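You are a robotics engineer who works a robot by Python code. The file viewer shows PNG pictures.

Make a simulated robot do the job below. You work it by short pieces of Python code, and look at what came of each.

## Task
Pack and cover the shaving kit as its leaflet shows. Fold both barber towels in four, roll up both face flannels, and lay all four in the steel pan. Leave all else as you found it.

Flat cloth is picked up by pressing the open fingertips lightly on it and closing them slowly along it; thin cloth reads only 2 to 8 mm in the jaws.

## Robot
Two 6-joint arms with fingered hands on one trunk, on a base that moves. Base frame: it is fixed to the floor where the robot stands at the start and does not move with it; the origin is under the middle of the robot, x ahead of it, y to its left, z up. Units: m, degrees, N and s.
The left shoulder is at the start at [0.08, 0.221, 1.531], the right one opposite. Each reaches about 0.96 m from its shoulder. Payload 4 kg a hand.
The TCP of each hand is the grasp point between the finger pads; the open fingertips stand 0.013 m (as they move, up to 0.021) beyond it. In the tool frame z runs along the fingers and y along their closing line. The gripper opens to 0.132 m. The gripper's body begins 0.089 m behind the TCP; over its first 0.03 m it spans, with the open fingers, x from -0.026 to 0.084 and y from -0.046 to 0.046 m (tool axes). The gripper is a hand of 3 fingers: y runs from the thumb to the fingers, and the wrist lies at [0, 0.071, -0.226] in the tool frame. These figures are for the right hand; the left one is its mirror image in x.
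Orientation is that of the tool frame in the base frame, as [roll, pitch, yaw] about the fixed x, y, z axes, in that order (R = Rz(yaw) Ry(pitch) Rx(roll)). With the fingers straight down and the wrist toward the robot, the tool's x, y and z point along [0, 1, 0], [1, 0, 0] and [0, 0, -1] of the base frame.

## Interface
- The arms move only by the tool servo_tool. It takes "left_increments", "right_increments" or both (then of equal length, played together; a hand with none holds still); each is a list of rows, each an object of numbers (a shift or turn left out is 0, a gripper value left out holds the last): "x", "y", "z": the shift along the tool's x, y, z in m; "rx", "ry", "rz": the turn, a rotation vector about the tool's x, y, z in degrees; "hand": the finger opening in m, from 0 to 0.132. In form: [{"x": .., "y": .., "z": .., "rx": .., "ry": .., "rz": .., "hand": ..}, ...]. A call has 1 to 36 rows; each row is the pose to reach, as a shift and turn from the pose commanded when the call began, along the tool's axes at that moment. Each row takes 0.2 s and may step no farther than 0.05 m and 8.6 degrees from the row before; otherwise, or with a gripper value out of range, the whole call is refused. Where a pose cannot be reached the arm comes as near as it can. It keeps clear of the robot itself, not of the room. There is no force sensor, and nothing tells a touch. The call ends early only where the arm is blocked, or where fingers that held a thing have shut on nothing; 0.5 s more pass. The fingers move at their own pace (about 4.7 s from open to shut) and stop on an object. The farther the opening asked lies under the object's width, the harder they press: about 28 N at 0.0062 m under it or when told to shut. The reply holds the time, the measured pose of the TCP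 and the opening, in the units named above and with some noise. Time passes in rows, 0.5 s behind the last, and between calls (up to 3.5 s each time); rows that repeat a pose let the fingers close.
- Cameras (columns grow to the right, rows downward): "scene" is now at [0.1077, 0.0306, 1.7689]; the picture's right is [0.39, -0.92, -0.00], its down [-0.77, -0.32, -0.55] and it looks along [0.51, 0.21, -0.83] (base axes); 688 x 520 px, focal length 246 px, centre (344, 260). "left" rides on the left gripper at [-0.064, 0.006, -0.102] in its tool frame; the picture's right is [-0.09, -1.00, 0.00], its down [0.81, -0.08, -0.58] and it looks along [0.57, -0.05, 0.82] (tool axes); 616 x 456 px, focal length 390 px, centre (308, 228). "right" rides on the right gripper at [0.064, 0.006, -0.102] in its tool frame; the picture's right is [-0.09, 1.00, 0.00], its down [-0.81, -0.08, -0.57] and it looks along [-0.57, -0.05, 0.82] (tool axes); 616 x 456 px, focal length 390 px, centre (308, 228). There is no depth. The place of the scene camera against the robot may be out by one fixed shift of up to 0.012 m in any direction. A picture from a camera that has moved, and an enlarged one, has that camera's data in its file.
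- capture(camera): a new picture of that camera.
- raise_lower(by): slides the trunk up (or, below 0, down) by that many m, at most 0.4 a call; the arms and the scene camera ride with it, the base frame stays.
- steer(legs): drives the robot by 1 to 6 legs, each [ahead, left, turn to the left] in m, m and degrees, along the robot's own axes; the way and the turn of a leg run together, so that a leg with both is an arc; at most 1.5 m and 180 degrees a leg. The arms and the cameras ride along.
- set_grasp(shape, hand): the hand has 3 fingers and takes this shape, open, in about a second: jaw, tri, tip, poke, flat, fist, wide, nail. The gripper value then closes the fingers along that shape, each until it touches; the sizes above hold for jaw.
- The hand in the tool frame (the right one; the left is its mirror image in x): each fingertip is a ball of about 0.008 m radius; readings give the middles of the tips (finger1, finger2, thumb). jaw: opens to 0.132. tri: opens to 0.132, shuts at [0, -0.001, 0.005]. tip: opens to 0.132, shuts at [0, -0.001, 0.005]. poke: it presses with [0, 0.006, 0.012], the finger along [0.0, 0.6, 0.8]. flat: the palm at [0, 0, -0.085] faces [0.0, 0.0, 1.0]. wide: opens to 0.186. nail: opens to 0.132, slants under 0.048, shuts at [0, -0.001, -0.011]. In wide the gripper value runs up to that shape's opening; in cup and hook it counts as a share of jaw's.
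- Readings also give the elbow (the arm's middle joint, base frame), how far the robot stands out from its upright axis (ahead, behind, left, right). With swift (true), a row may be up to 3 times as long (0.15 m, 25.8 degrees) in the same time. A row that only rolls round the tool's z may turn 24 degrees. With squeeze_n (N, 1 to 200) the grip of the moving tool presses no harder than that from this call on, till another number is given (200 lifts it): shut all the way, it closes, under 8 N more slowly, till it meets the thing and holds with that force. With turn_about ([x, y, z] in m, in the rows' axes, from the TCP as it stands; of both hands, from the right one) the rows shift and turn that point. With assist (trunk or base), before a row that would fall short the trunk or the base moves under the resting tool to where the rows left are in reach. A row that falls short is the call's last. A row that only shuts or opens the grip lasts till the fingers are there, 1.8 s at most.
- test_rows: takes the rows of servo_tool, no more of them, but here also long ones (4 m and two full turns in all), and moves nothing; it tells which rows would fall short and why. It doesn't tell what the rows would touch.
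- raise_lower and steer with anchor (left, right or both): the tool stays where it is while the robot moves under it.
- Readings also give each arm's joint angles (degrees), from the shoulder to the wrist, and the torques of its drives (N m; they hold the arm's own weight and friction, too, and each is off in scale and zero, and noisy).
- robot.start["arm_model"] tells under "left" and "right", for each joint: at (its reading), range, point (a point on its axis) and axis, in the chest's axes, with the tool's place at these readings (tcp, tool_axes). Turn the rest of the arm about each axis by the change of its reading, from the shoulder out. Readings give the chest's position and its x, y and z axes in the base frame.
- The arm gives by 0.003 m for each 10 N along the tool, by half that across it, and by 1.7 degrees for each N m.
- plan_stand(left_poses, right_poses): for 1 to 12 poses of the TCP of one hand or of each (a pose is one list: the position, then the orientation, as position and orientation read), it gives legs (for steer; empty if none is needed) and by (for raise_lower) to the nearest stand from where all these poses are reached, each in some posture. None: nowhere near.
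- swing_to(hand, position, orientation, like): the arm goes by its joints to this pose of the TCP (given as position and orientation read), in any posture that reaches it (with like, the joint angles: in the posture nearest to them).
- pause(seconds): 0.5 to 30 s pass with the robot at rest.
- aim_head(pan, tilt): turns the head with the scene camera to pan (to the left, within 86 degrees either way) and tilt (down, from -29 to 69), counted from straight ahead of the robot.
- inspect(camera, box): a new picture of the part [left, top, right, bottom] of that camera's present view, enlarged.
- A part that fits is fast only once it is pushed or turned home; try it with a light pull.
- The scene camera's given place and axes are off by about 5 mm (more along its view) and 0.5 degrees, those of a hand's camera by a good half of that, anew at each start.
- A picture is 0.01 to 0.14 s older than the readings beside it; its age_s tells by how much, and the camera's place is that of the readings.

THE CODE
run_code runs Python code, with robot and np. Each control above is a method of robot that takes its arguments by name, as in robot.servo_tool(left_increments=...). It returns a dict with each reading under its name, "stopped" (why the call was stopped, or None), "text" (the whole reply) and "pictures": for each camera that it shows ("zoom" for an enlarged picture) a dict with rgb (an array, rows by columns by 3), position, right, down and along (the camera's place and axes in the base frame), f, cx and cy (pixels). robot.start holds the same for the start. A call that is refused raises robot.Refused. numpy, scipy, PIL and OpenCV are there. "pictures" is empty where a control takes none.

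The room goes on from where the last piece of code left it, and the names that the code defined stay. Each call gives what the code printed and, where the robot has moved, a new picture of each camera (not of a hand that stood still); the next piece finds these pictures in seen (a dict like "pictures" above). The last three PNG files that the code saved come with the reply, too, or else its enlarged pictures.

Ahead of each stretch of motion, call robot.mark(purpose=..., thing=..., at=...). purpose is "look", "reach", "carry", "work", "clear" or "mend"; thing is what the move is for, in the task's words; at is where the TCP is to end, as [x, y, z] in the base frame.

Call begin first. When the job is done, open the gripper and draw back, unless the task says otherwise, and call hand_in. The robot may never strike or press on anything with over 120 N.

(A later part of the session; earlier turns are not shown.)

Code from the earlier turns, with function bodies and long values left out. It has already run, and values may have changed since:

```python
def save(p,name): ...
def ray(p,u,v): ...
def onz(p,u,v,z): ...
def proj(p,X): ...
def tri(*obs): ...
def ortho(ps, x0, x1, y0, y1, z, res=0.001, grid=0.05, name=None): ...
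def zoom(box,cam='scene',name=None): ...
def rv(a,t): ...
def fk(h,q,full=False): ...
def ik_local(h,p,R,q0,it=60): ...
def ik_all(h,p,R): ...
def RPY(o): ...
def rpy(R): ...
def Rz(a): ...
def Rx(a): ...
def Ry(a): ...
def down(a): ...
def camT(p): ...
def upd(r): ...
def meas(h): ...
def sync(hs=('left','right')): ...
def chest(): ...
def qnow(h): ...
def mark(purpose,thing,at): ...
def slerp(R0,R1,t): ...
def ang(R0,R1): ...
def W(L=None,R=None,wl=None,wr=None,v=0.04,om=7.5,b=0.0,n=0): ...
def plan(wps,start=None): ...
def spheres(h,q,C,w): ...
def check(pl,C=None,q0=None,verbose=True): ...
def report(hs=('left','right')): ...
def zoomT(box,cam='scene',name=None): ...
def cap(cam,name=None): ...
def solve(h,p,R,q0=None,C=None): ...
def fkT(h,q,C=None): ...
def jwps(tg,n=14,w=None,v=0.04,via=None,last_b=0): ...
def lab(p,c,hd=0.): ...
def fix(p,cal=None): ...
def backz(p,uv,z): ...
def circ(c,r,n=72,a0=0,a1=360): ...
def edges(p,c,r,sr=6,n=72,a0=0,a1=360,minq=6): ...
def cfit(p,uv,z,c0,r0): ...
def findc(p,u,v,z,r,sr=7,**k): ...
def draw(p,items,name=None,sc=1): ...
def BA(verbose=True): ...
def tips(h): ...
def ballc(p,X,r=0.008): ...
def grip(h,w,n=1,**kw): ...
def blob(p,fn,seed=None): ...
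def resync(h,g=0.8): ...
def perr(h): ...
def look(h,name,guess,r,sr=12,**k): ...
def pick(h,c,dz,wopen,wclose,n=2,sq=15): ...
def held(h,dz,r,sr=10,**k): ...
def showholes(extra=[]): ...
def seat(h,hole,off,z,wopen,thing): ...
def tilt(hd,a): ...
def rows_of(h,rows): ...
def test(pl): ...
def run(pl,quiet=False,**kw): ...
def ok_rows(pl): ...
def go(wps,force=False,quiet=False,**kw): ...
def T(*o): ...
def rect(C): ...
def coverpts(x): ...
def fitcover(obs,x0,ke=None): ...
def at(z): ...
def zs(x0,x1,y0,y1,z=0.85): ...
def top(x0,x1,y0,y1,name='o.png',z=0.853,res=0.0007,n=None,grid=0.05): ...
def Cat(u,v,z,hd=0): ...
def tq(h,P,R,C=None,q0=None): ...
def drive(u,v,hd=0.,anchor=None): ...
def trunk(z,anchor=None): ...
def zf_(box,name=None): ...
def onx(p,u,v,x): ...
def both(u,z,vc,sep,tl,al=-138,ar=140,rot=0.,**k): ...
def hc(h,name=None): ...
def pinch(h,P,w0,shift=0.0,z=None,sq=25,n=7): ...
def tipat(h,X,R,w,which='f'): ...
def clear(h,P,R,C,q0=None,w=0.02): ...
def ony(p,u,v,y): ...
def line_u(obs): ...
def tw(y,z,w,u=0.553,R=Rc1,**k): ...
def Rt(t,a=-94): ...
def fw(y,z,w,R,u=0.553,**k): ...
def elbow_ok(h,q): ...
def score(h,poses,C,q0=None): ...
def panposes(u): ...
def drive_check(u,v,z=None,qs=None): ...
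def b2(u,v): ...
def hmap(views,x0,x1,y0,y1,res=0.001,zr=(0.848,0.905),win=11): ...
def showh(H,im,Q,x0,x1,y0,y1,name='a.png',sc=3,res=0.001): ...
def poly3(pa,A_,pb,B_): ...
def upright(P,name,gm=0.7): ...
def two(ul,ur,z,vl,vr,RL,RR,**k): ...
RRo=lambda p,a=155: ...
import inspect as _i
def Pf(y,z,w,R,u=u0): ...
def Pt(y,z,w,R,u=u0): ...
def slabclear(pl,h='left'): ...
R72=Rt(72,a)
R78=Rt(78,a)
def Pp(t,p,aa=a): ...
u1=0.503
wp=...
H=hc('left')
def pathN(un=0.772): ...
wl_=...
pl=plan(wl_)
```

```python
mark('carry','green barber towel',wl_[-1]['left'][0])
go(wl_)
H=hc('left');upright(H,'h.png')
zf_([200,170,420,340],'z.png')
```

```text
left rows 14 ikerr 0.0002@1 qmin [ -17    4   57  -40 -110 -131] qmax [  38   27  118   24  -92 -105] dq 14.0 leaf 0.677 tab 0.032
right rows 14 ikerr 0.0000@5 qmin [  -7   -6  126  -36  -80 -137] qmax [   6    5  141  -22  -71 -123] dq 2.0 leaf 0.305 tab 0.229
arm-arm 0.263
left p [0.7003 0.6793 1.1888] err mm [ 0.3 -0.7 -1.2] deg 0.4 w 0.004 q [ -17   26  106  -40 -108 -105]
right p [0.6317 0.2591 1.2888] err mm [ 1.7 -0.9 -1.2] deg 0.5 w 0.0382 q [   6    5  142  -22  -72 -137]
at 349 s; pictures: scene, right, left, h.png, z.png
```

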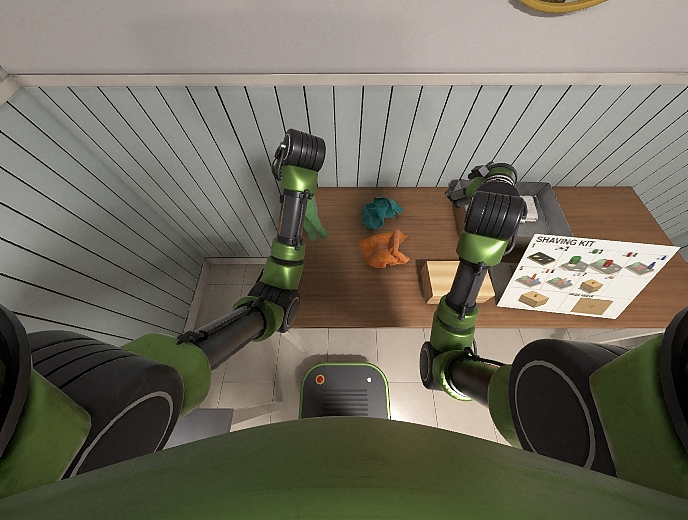

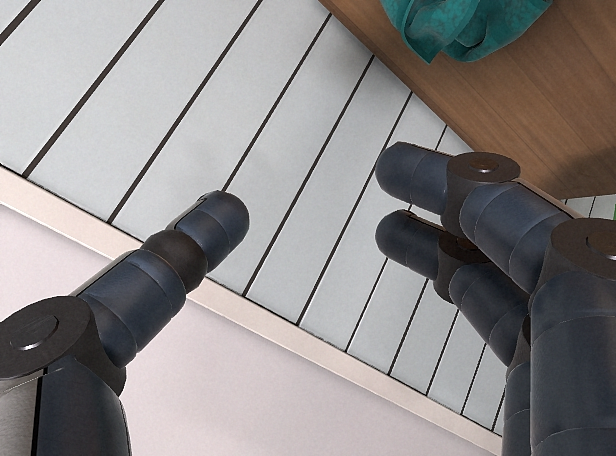

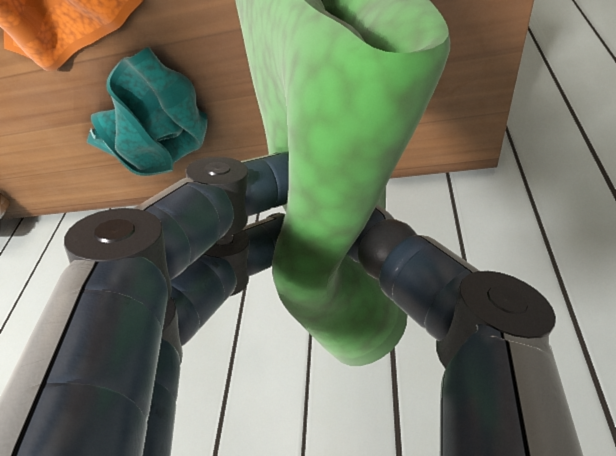

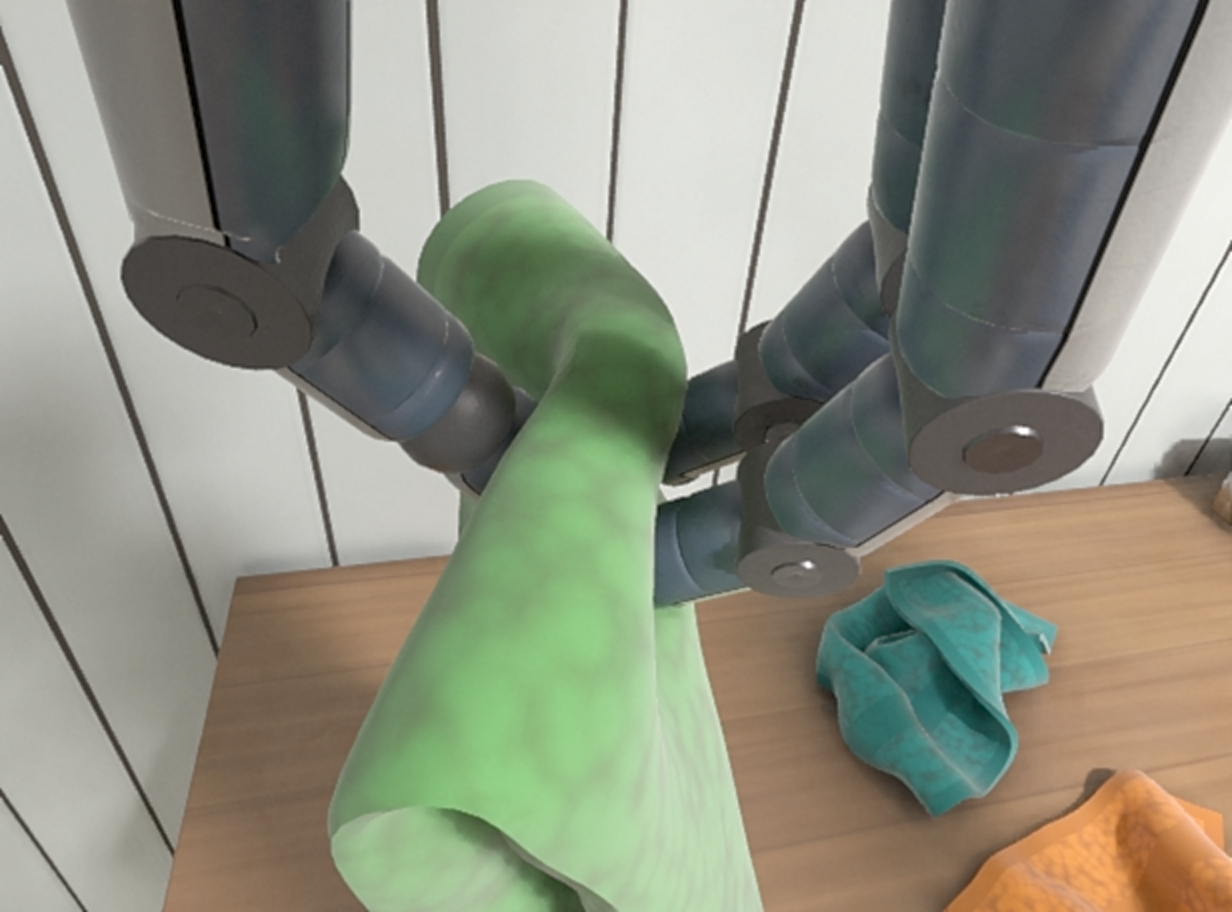

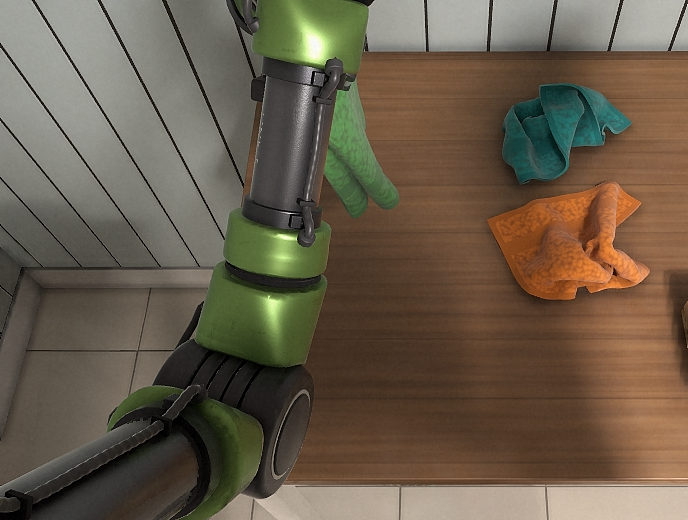

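```python
FV={}
FV['s1_or']=zs(0.58,0.82,0.24,0.53);FV['s1_te']=zs(0.77,1.0,0.26,0.51);FV['l1']=H;FV['r1']=hc('right')
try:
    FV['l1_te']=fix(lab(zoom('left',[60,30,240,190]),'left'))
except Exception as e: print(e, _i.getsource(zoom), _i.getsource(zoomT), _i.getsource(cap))
mark('carry','green barber towel',[0.748,-0.08,1.19])
drive(0.118,-0.2)
report()
top(0.62,1.06,-0.42,0.12,res=0.0006)
```

```text
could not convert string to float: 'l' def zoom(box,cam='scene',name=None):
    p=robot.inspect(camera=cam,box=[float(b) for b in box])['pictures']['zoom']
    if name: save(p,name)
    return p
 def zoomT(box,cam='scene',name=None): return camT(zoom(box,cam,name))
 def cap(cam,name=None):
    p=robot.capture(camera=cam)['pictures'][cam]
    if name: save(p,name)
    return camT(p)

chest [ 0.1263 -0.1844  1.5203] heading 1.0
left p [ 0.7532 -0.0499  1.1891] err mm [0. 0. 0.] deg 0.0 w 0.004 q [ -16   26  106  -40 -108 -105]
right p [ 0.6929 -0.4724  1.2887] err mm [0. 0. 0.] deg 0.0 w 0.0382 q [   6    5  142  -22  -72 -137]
at 355 s; pictures: scene, right, left, o.png
```

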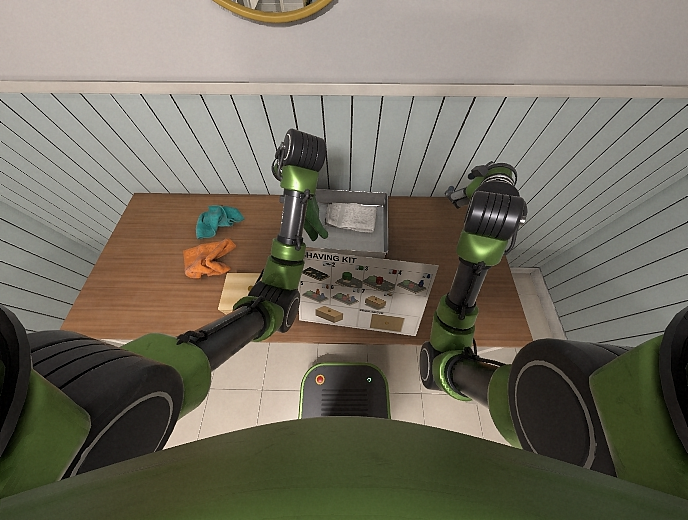

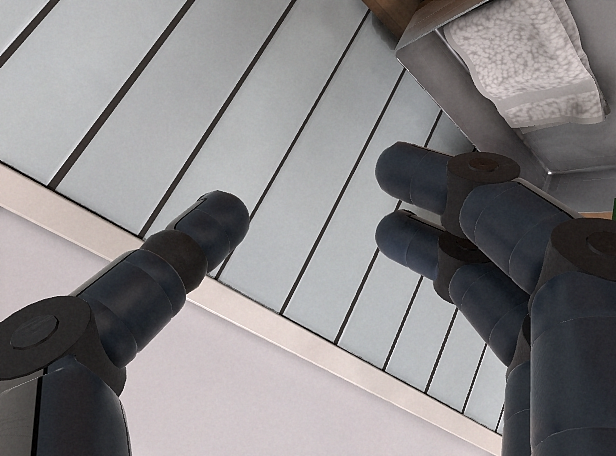

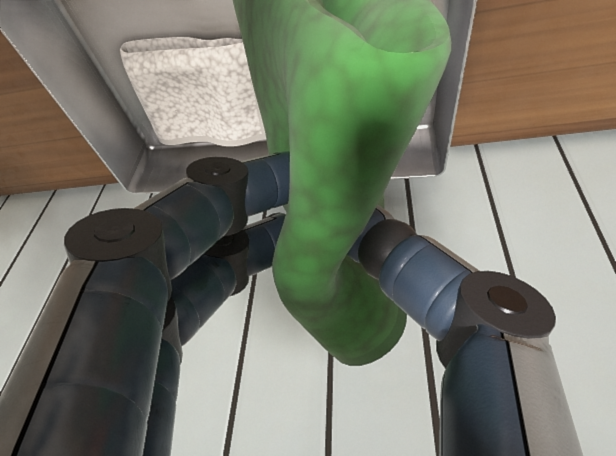

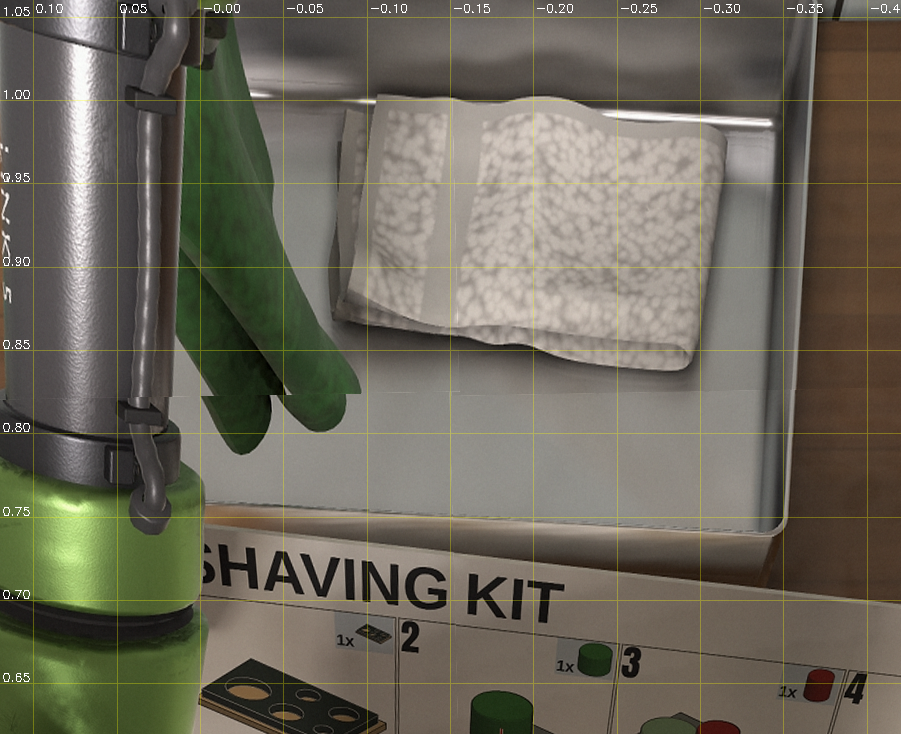

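```python
w1=[W(L=([0.755,-0.245,1.175],Ry(-15)@Rt(6,-104)),v=0.03,b=0.04),W(L=([0.763,-0.282,1.078],Ry(-6)@Rt(7,-98)),v=0.018)]
w2=[W(L=([0.772,-0.215,0.98],Rt(16,-95)),v=0.018,b=0.03),W(L=([0.781,-0.14,0.908],Rt(24,-94)),v=0.018,b=0.01),W(L=([0.783,-0.122,0.89],Rt(27,-94)),v=0.01)]
pl=plan(w1+w2);print(check(pl))
mark('carry','green barber towel',w2[-1]['left'][0])
go(w1)
top(0.62,1.06,-0.42,0.12,res=0.0006)
H=hc('left');upright(H,'h.png')
```

```text
left rows 28 ikerr 0.0001@26 qmin [ -35   28   19  -44 -113 -102] qmax [-13  47 103 -14 -69 -70] dq 6.0 leaf 0.048 tab 0.096
arm-arm 0.074
True
left rows 13 ikerr 0.0000@12 qmin [ -35   28   51  -44 -113 -102] qmax [ -20   47  103  -34 -107  -70] dq 6.0 leaf 0.108 tab 0.293
arm-arm 0.074
left p [ 0.7629 -0.2808  1.0782] err mm [-0.1  1.2  0.2] deg 0.2 w 0.004 q [ -36   47   52  -34 -107  -70]
at 359 s; pictures: scene, left, o.png, h.png
```

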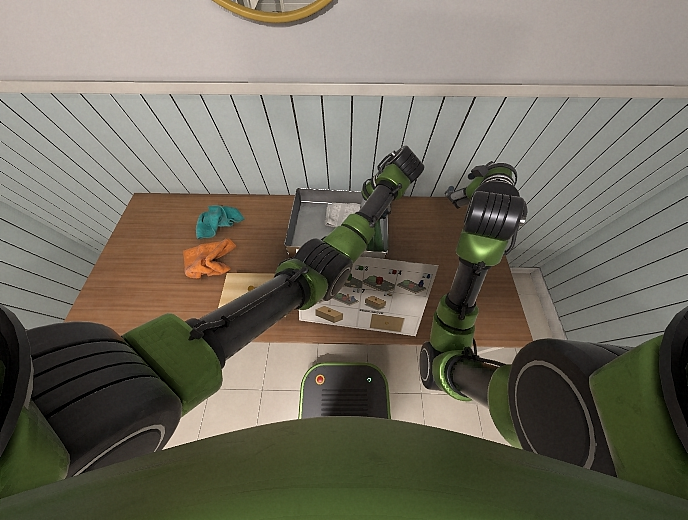

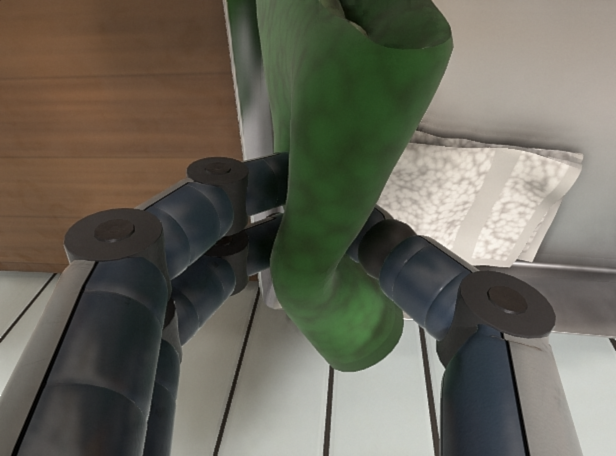

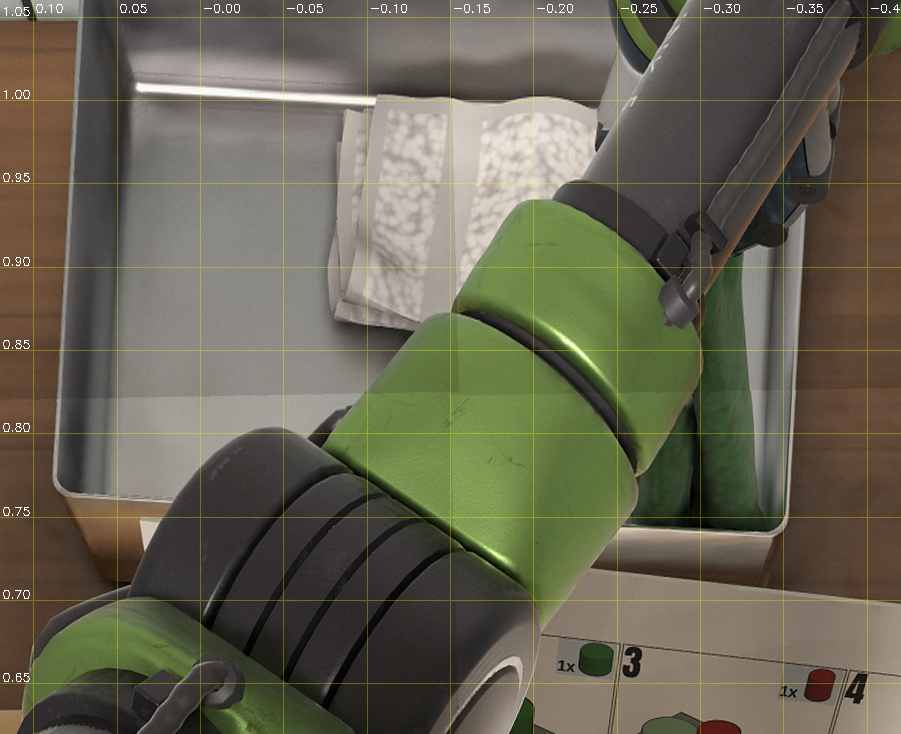

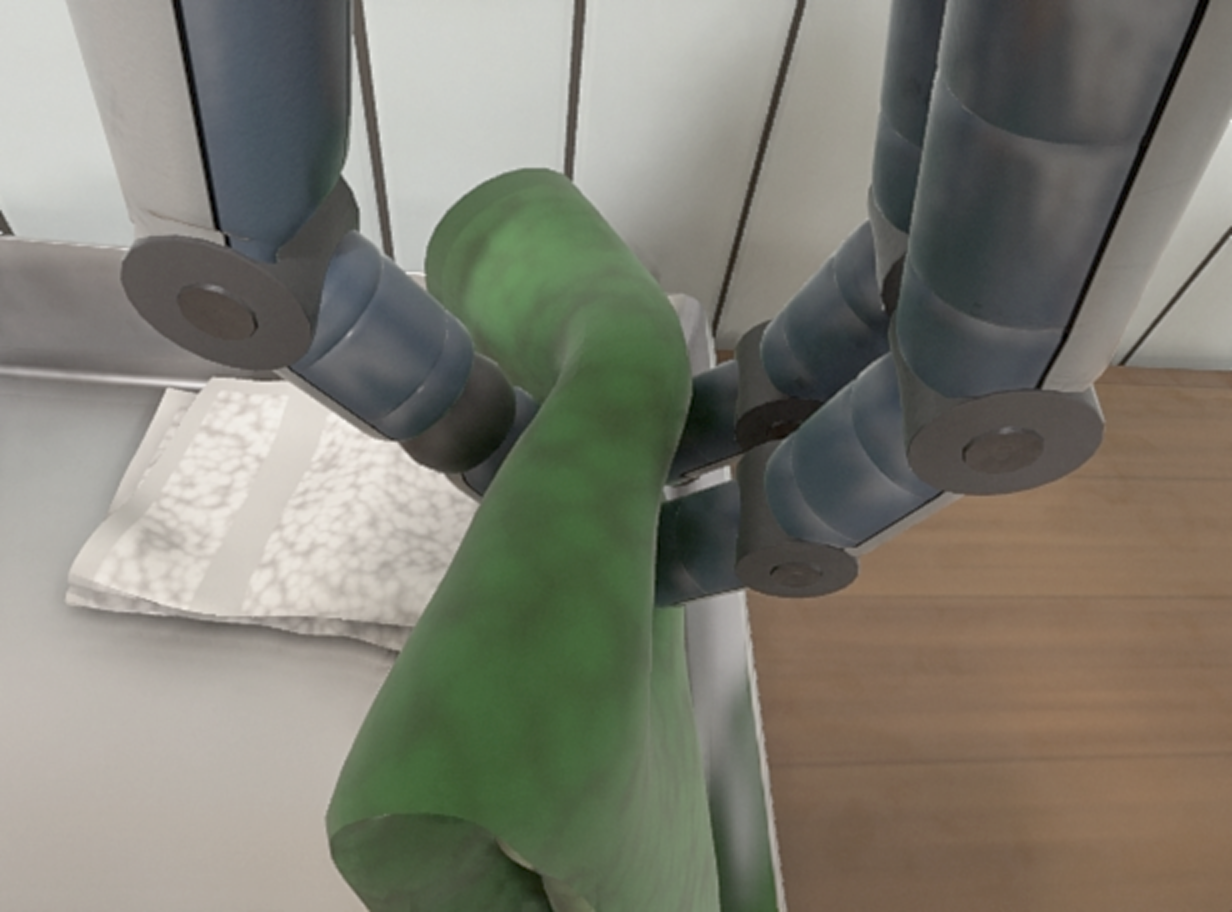

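```python
w2=[W(L=([0.765,-0.286,1.057],Ry(-4)@Rt(9,-97)),v=0.012,b=0.008),W(L=([0.773,-0.205,0.978],Rt(17,-95)),v=0.016,b=0.03),W(L=([0.781,-0.135,0.908],Rt(24,-94)),v=0.016,b=0.01),W(L=([0.783,-0.117,0.89],Rt(27,-94)),v=0.01)]
mark('carry','green barber towel',w2[-1]['left'][0])
go(w2)
top(0.62,1.06,-0.42,0.12,res=0.0006)
H=hc('left');upright(H,'h.png')
```

```text
left rows 18 ikerr 0.0002@17 qmin [ -35   42   21  -32 -105  -78] qmax [-12  49  47 -14 -69 -67] dq 5.0 leaf 0.047 tab 0.096
arm-arm 0.077
left p [ 0.7826 -0.1163  0.8908] err mm [-0.4  0.7  0.8] deg 0.3 w 0.0037 q [-12  43  28 -13 -73 -78]
at 364 s; pictures: scene, left, o.png, h.png
```

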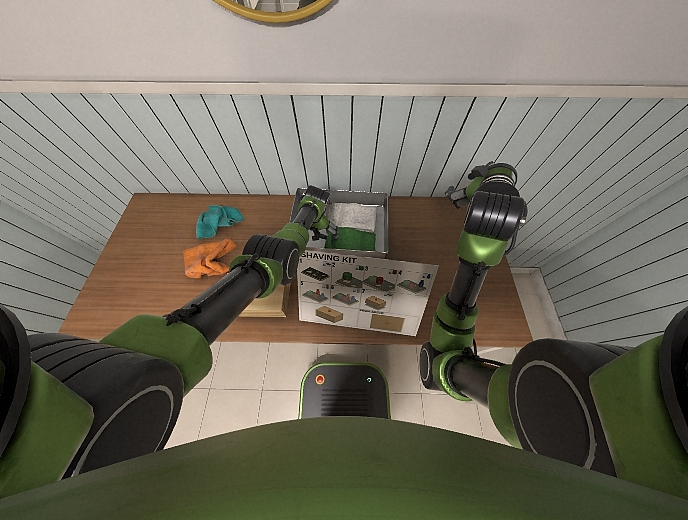

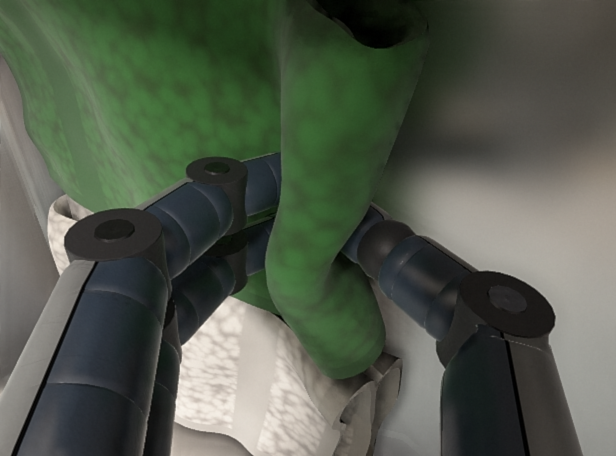

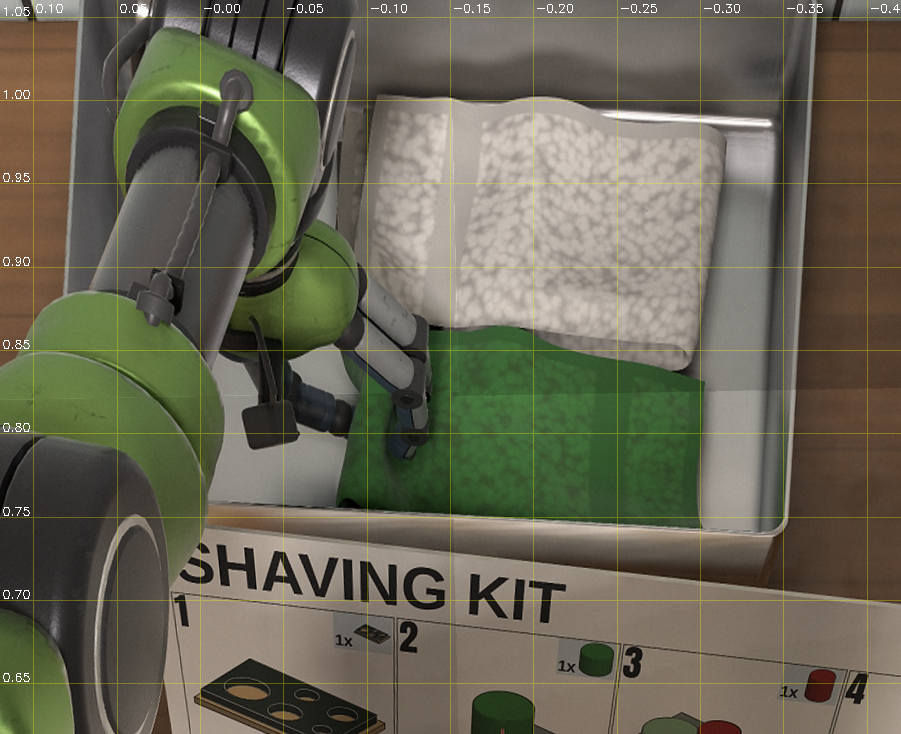

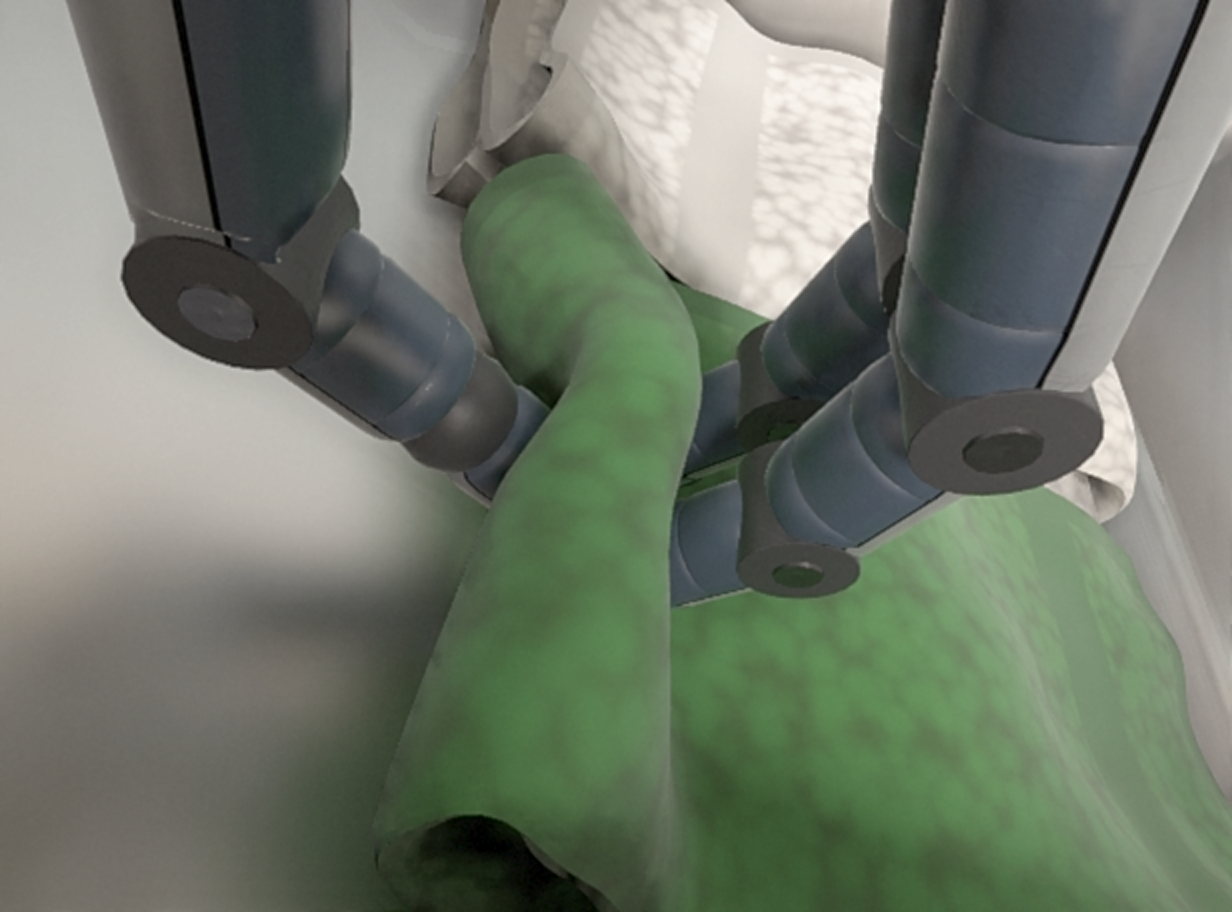

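```python
Z=zs(0.70,0.88,-0.34,-0.10);save(Z,'z1.png')
Zl=zoom([0,0,300,260],'left');upright(fix(lab(camT(Zl),'left')),'z2.png')
Hr=hc('right');upright(Hr,'z3.png')
```

```text
at 364 s; pictures: z1.png, z2.png, z3.png
```

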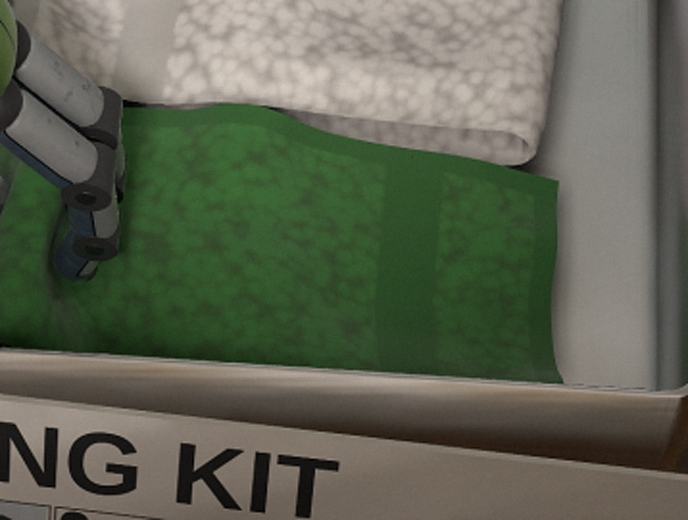

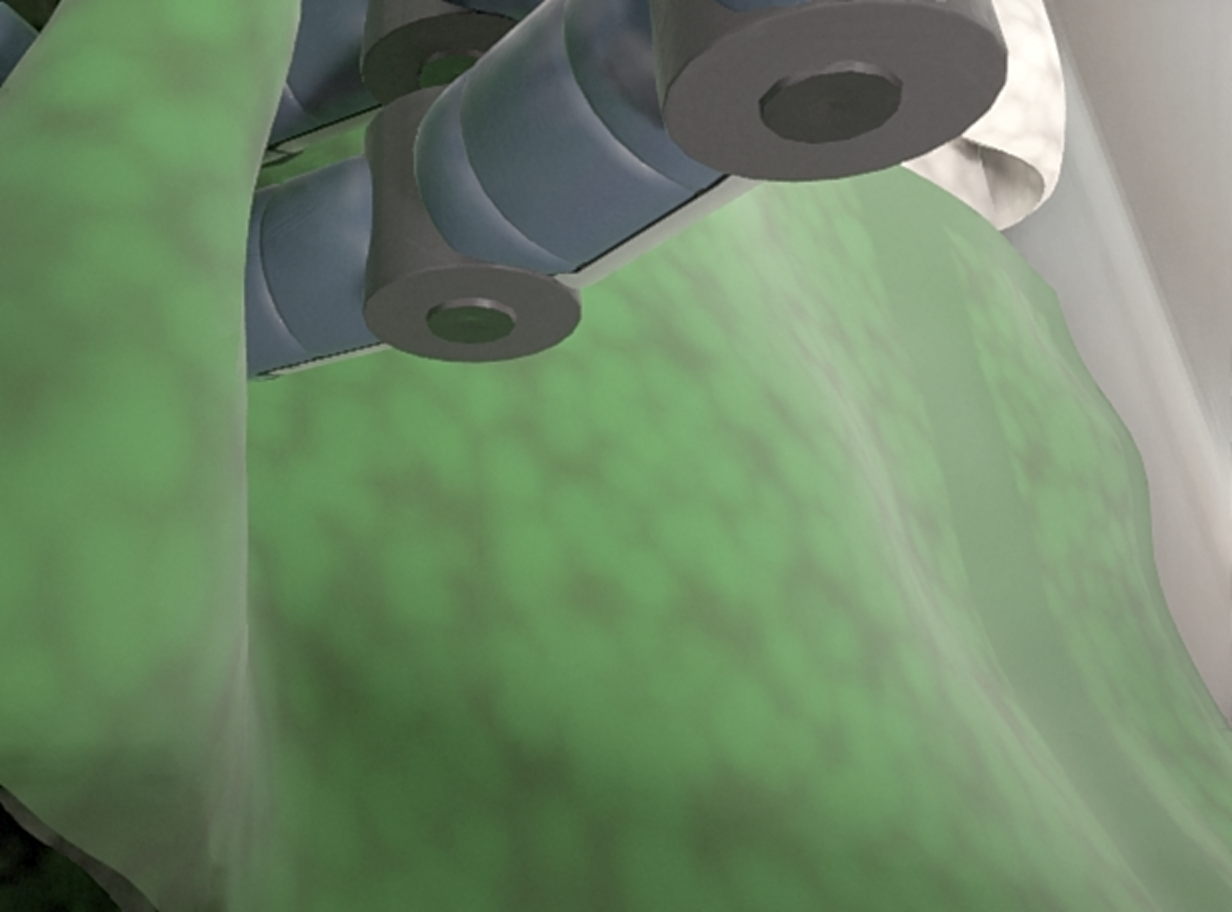

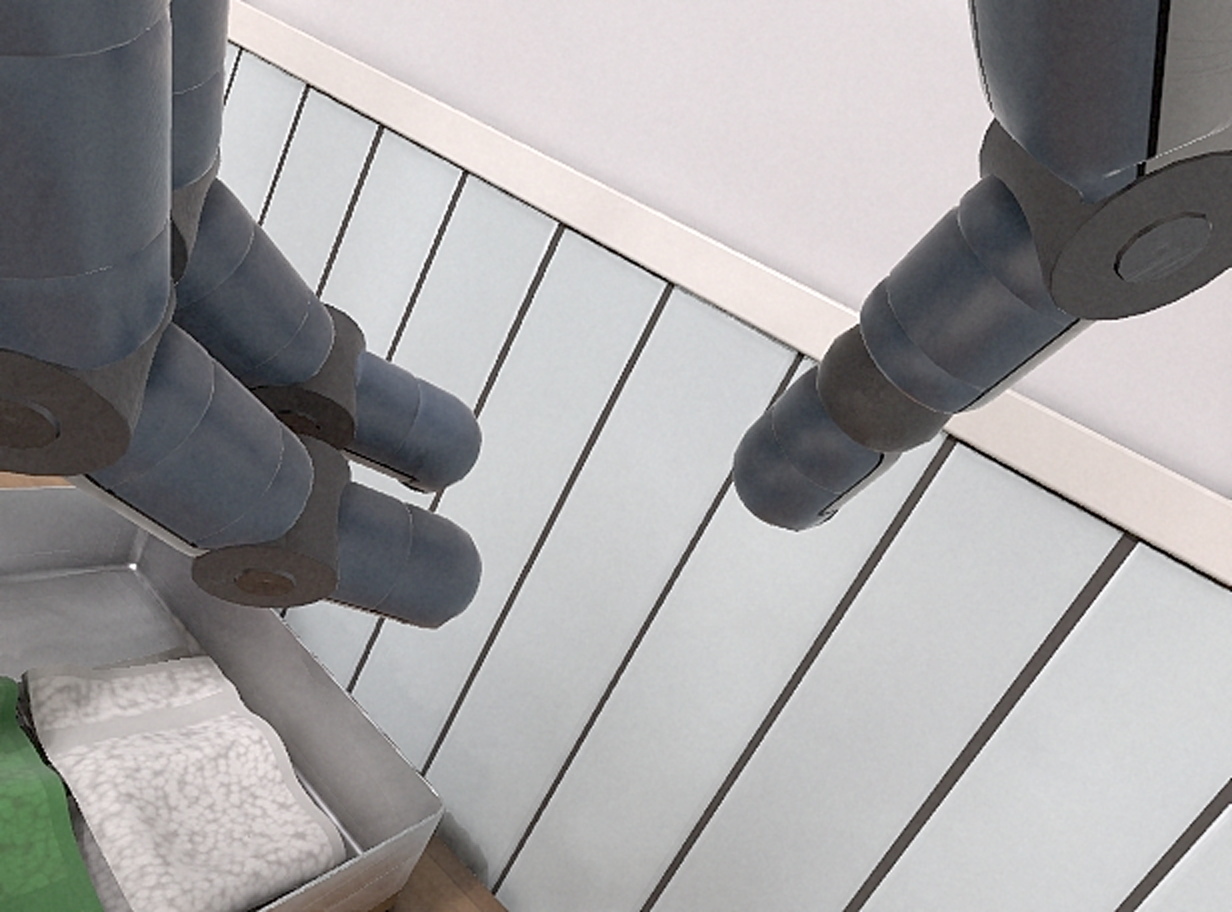

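```python
Zl_=fix(lab(camT(Zl),'left'))
Hh,im,Q=hmap([Z,H],0.72,0.87,-0.32,-0.11,zr=(0.85,0.915),win=15)
showh(Hh,im,Q,0.72,0.87,-0.32,-0.11,name='a.png')
for u in (0.76,0.78,0.80):
    r_=int((0.87-u)/0.001);print(u,[(round(-0.11-c*0.001,2),round(Hh[r_,c],3),round(Q[r_,c],1)) for c in range(20,200,20)])
```

```text
0.76 [(-0.13, np.float64(0.907), np.float64(0.7)), (-0.15, np.float64(0.888), np.float64(0.6)), (-0.17, np.float64(0.893), np.float64(0.8)), (-0.19, np.float64(0.893), np.float64(0.7)), (-0.21, np.float64(0.901), np.float64(0.2)), (-0.23, np.float64(0.878), np.float64(0.6)), (-0.25, np.float64(0.874), np.float64(0.8)), (-0.27, np.float64(0.871), np.float64(0.4)), (-0.29, np.float64(0.861), np.float64(0.5))]
0.78 [(-0.13, np.float64(0.907), np.float64(0.5)), (-0.15, np.float64(0.895), np.float64(0.4)), (-0.17, np.float64(0.85), np.float64(0.5)), (-0.19, np.float64(0.894), np.float64(0.3)), (-0.21, np.float64(0.872), np.float64(0.4)), (-0.23, np.float64(0.878), np.float64(0.6)), (-0.25, np.float64(0.874), np.float64(0.6)), (-0.27, np.float64(0.873), np.float64(0.6)), (-0.29, np.float64(0.866), np.float64(0.6))]
0.8 [(-0.13, np.float64(0.871), np.float64(0.6)), (-0.15, np.float64(0.85), np.float64(0.5)), (-0.17, np.float64(0.872), np.float64(0.5)), (-0.19, np.float64(0.89), np.float64(0.5)), (-0.21, np.float64(0.864), np.float64(0.3)), (-0.23, np.float64(0.877), np.float64(0.5)), (-0.25, np.float64(0.874), np.float64(0.7)), (-0.27, np.float64(0.872), np.float64(0.6)), (-0.29, np.float64(0.867), np.float64(0.6))]
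at 364 s; pictures: a.png
```

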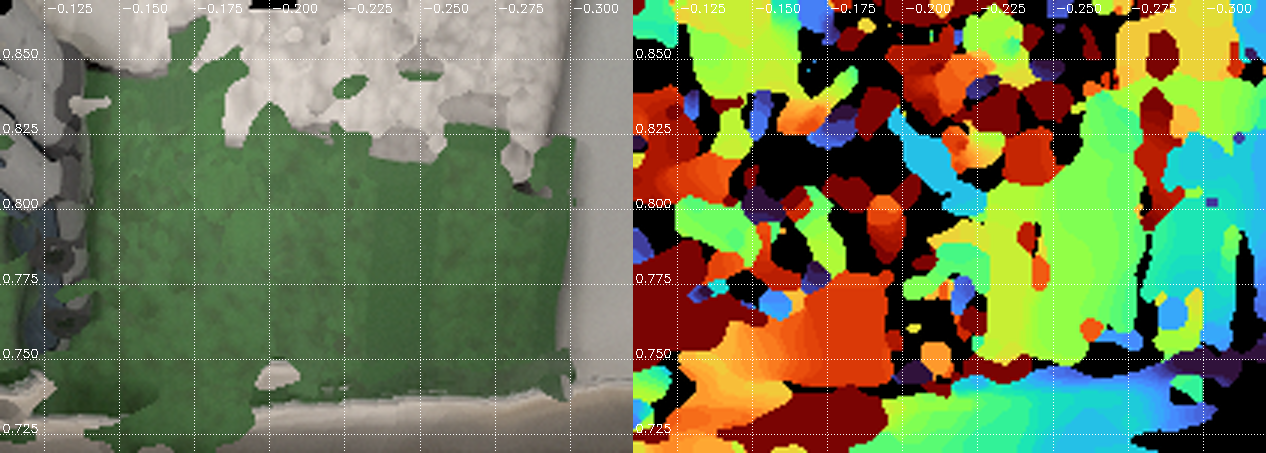

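```python
w3=[W(L=([0.785,-0.090,0.884],Rt(29,-94)),v=0.007)]
mark('carry','green barber towel',w3[-1]['left'][0])
go(w3)
Z=zs(0.70,0.88,-0.34,-0.06);save(Z,'z1.png');H=hc('left');upright(H,'h.png')
Hh,im,Q=hmap([Z,H],0.72,0.87,-0.32,-0.09,zr=(0.85,0.915),win=15)
showh(Hh,im,Q,0.72,0.87,-0.32,-0.09,name='a.png')
for u in (0.76,0.78,0.80):
    r_=int((0.87-u)/0.001);print(u,[(round(-0.09-c*0.001,2),float(round(Hh[r_,c],3)),float(round(Q[r_,c],1))) for c in range(20,220,20)])
```

```text
left rows 4 ikerr 0.0002@2 qmin [-12  47  16 -13 -69 -81] qmax [ -9  48  20 -12 -66 -78] dq 2.0 leaf 0.047 tab 0.089
arm-arm 0.294
left p [ 0.7851 -0.0895  0.8848] err mm [0.1 0.5 0.8] deg 0.2 w 0.004 q [ -9  44  25 -12 -70 -82]
0.76 [(-0.11, 0.903, 0.7), (-0.13, 0.886, 0.6), (-0.15, 0.891, 0.9), (-0.17, 0.896, 0.4), (-0.19, 0.889, 0.3), (-0.21, 0.878, 0.6), (-0.23, 0.874, 0.5), (-0.25, 0.861, 0.3), (-0.27, 0.851, 0.5), (-0.29, 0.858, 0.4)]
0.78 [(-0.11, 0.888, 0.4), (-0.13, 0.889, 0.4), (-0.15, 0.891, 0.4), (-0.17, 0.909, 0.4), (-0.19, 0.883, 0.4), (-0.21, 0.878, 0.7), (-0.23, 0.875, 0.7), (-0.25, 0.871, 0.6), (-0.27, 0.862, 0.5), (-0.29, 0.865, 0.3)]
0.8 [(-0.11, 0.87, 0.4), (-0.13, 0.85, 0.4), (-0.15, 0.869, 0.3), (-0.17, 0.898, 0.3), (-0.19, 0.85, 0.4), (-0.21, 0.856, 0.4), (-0.23, 0.874, 0.7), (-0.25, 0.873, 0.7), (-0.27, 0.87, 0.7), (-0.29, 0.871, 0.3)]
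at 366 s; pictures: scene, left, z1.png, h.png, a.png
```

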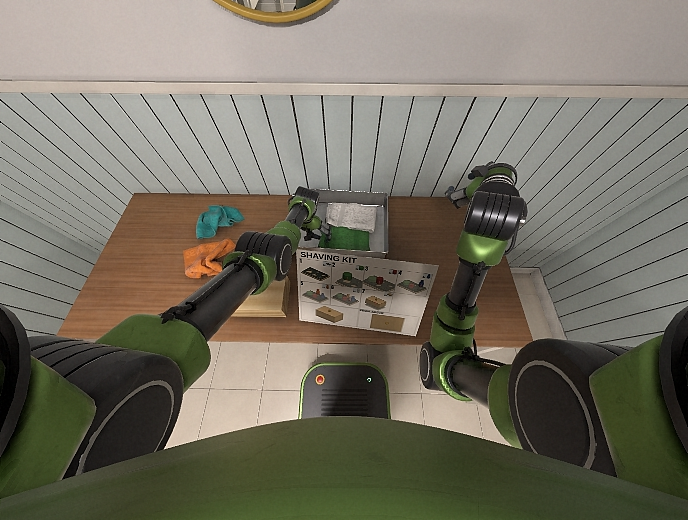

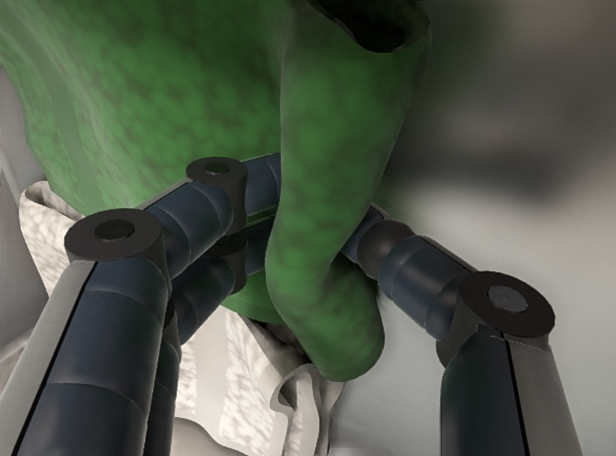

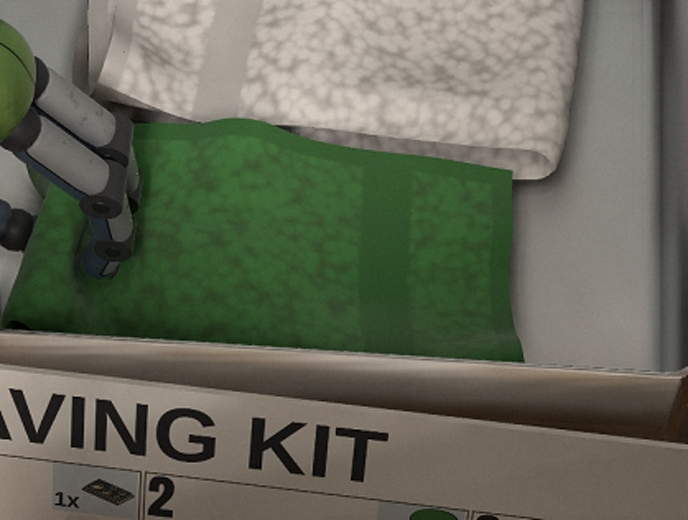

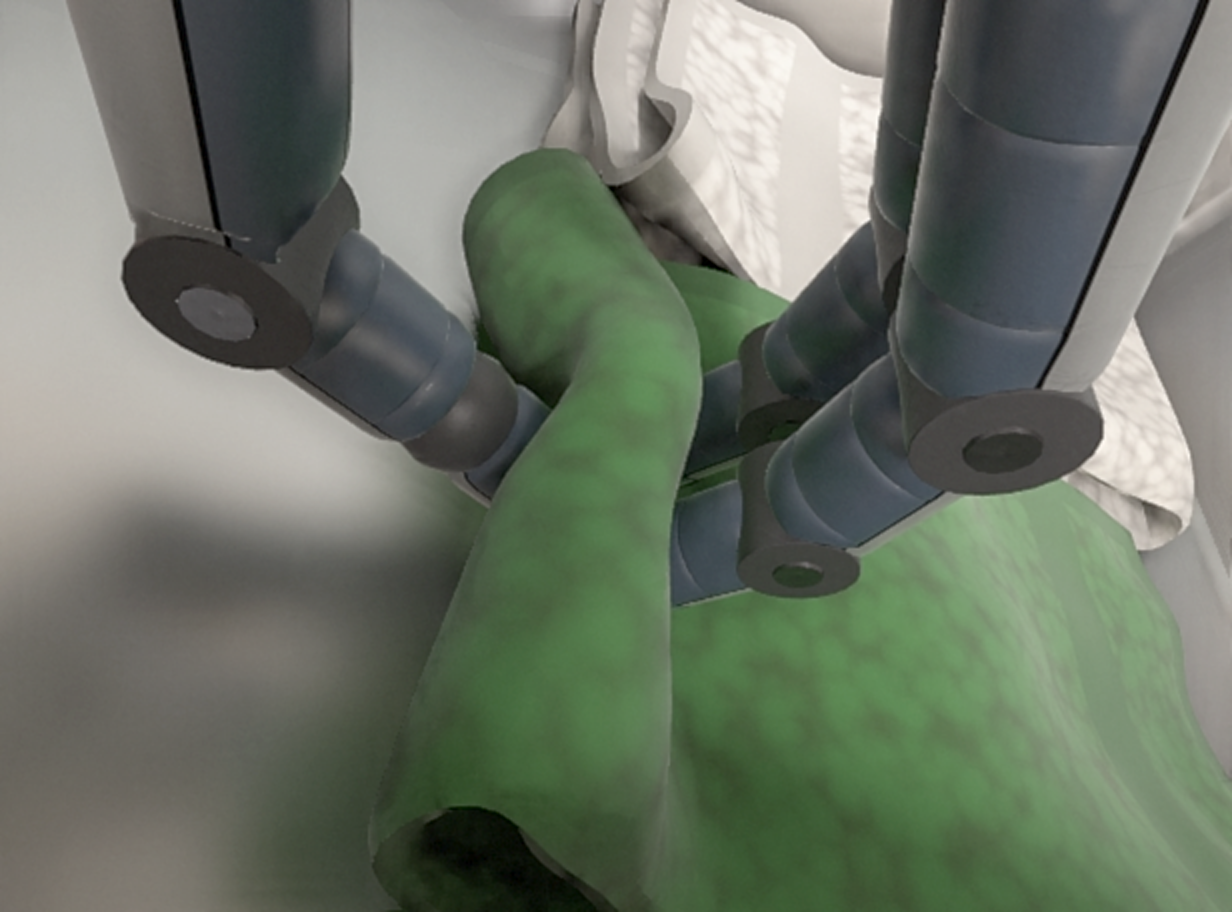

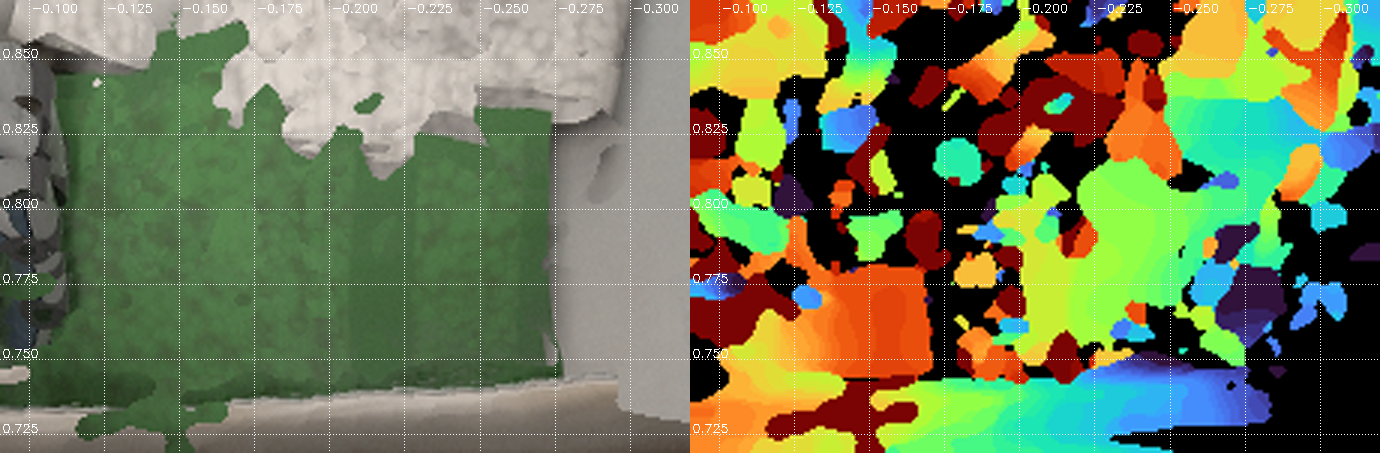

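```python
w4=[W(L=([0.780,-0.115,0.965],Rt(45,-94)),v=0.022,b=0.03),W(L=([0.773,-0.19,1.055],Rt(62,-94)),v=0.022,b=0.02),W(L=([0.771,-0.228,1.058],Rt(66,-94)),v=0.015)]
w5=[W(L=([0.771,-0.222,1.01],Rt(66,-94)),v=0.012,b=0.01),W(L=([0.777,-0.16,0.945],Rt(56,-94)),v=0.014,b=0.02),W(L=([0.783,-0.112,0.888],Rt(38,-94)),v=0.012)]
pl=plan(w4+w5);print(check(pl))
def rimclear(pl,h='left',C=None):
    "least clearance of the hand's spheres from the pan's rim"
    K=np.array([[1.006,0.043],[0.985,-0.352],[0.692,-0.335],[0.712,0.061]]);Rm=np.vstack([np.linspace(K[i],K[(i+1)%4],60) for i in range(4)])
    Rm=np.vstack([np.c_[Rm,np.full(len(Rm),z)] for z in (0.94,0.92,0.90,0.88)]);sx=1 if h=='right' else -1;out=[]
    for p,R,w in pl[h]:
        S=[([0,0.045,-0.195],0.05),([0,0.01,-0.155],0.048),([0,0,-0.115],0.046),([sx*0.064,0.006,-0.11],0.027),([0,w/2+0.012,-0.06],0.025),([0,-w/2-0.015,-0.06],0.018),([0,w/2+0.008,-0.025],0.022),([0,-w/2-0.008,-0.025],0.013),([0,w/2+0.008,0.005],0.01),([0,-w/2-0.008,0.004],0.008)]
        d=[np.linalg.norm(Rm-(p+R@np.array(o)),axis=1).min()-r_ for o,r_ in S];out.append((round(float(min(d)),3),int(np.argmin(d))))
    return out
print(rimclear(pl))
q=qnow('left')
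for p,R,w in pl['left'][::3]:
    q,e,d=clear('left',p,R,chest(),q0=q);print(p,q.round(),round(e,3),round(d,3))
```

```text
left rows 29 ikerr 0.0018@28 qmin [-10  35  12  -7 -93 -93] qmax [ -6  50  59  26 -62 -84] dq 7.0 leaf 0.038 tab 0.084
arm-arm 0.303
True
[(0.035, 3), (0.051, 3), (0.061, 6), (0.069, 6), (0.075, 9), (0.083, 9), (0.092, 9), (0.103, 9), (0.115, 9), (0.121, 9), (0.123, 9), (0.124, 9), (0.114, 9), (0.105, 9), (0.096, 9), (0.088, 9), (0.082, 9), (0.077, 9), (0.073, 3), (0.065, 3), (0.058, 3), (0.051, 3), (0.045, 3), (0.04, 3), (0.035, 3), (0.03, 3), (0.025, 3), (0.02, 3), (0.015, 3)]
[ 0.7837 -0.0963  0.9045] [ -8.  42.  32.  -7. -74. -85.] 0.0 0.039
[ 0.7799 -0.1181  0.9646] [ -6.  37.  48.   5. -85. -90.] 0.0 0.051
[ 0.7761 -0.157   1.0154] [ -7.  35.  56.  15. -90. -88.] 0.0 0.059
[ 0.7726 -0.1988  1.0553] [ -8.  35.  59.  23. -92. -86.] 0.0 0.063
[ 0.771  -0.2265  1.0463] [-10.  36.  55.  26. -88. -85.] 0.0 0.055
[ 0.7711 -0.2209  1.0115] [ -9.  37.  47.  26. -82. -89.] 0.0 0.043
[ 0.7737 -0.1946  0.9813] [ -8.  38.  42.  22. -79. -91.] 0.0 0.039
[ 0.7764 -0.1664  0.9516] [ -7.  40.  35.  17. -75. -93.] 0.0 0.039
[ 0.7792 -0.1423  0.9239] [ -7.  42.  30.  10. -72. -91.] 0.0 0.04
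[ 0.7821 -0.1196  0.897 ] [ -8.  47.  18.   1. -65. -88.] 0.0 0.047
at 366 s; pictures: none, as the robot has not moved
```

```python
mark('mend','green barber towel',w4[-1]['left'][0])
go(w4)
Z=zs(0.70,0.92,-0.36,-0.06,z=0.9);save(Z,'z1.png');H=hc('left');upright(H,'h.png')
top(0.62,1.06,-0.42,0.12,res=0.0006)
```

```text
left rows 12 ikerr 0.0001@0 qmin [-10  35  32  -7 -93 -90] qmax [ -6  42  59  26 -74 -84] dq 7.0 leaf 0.039 tab 0.105
arm-arm 0.303
left p [ 0.7695 -0.227   1.0591] err mm [-1.5  1.   1.1] deg 0.2 w 0.004 q [-10  35  59  26 -91 -84]
at 371 s; pictures: scene, left, z1.png, h.png, o.png
```

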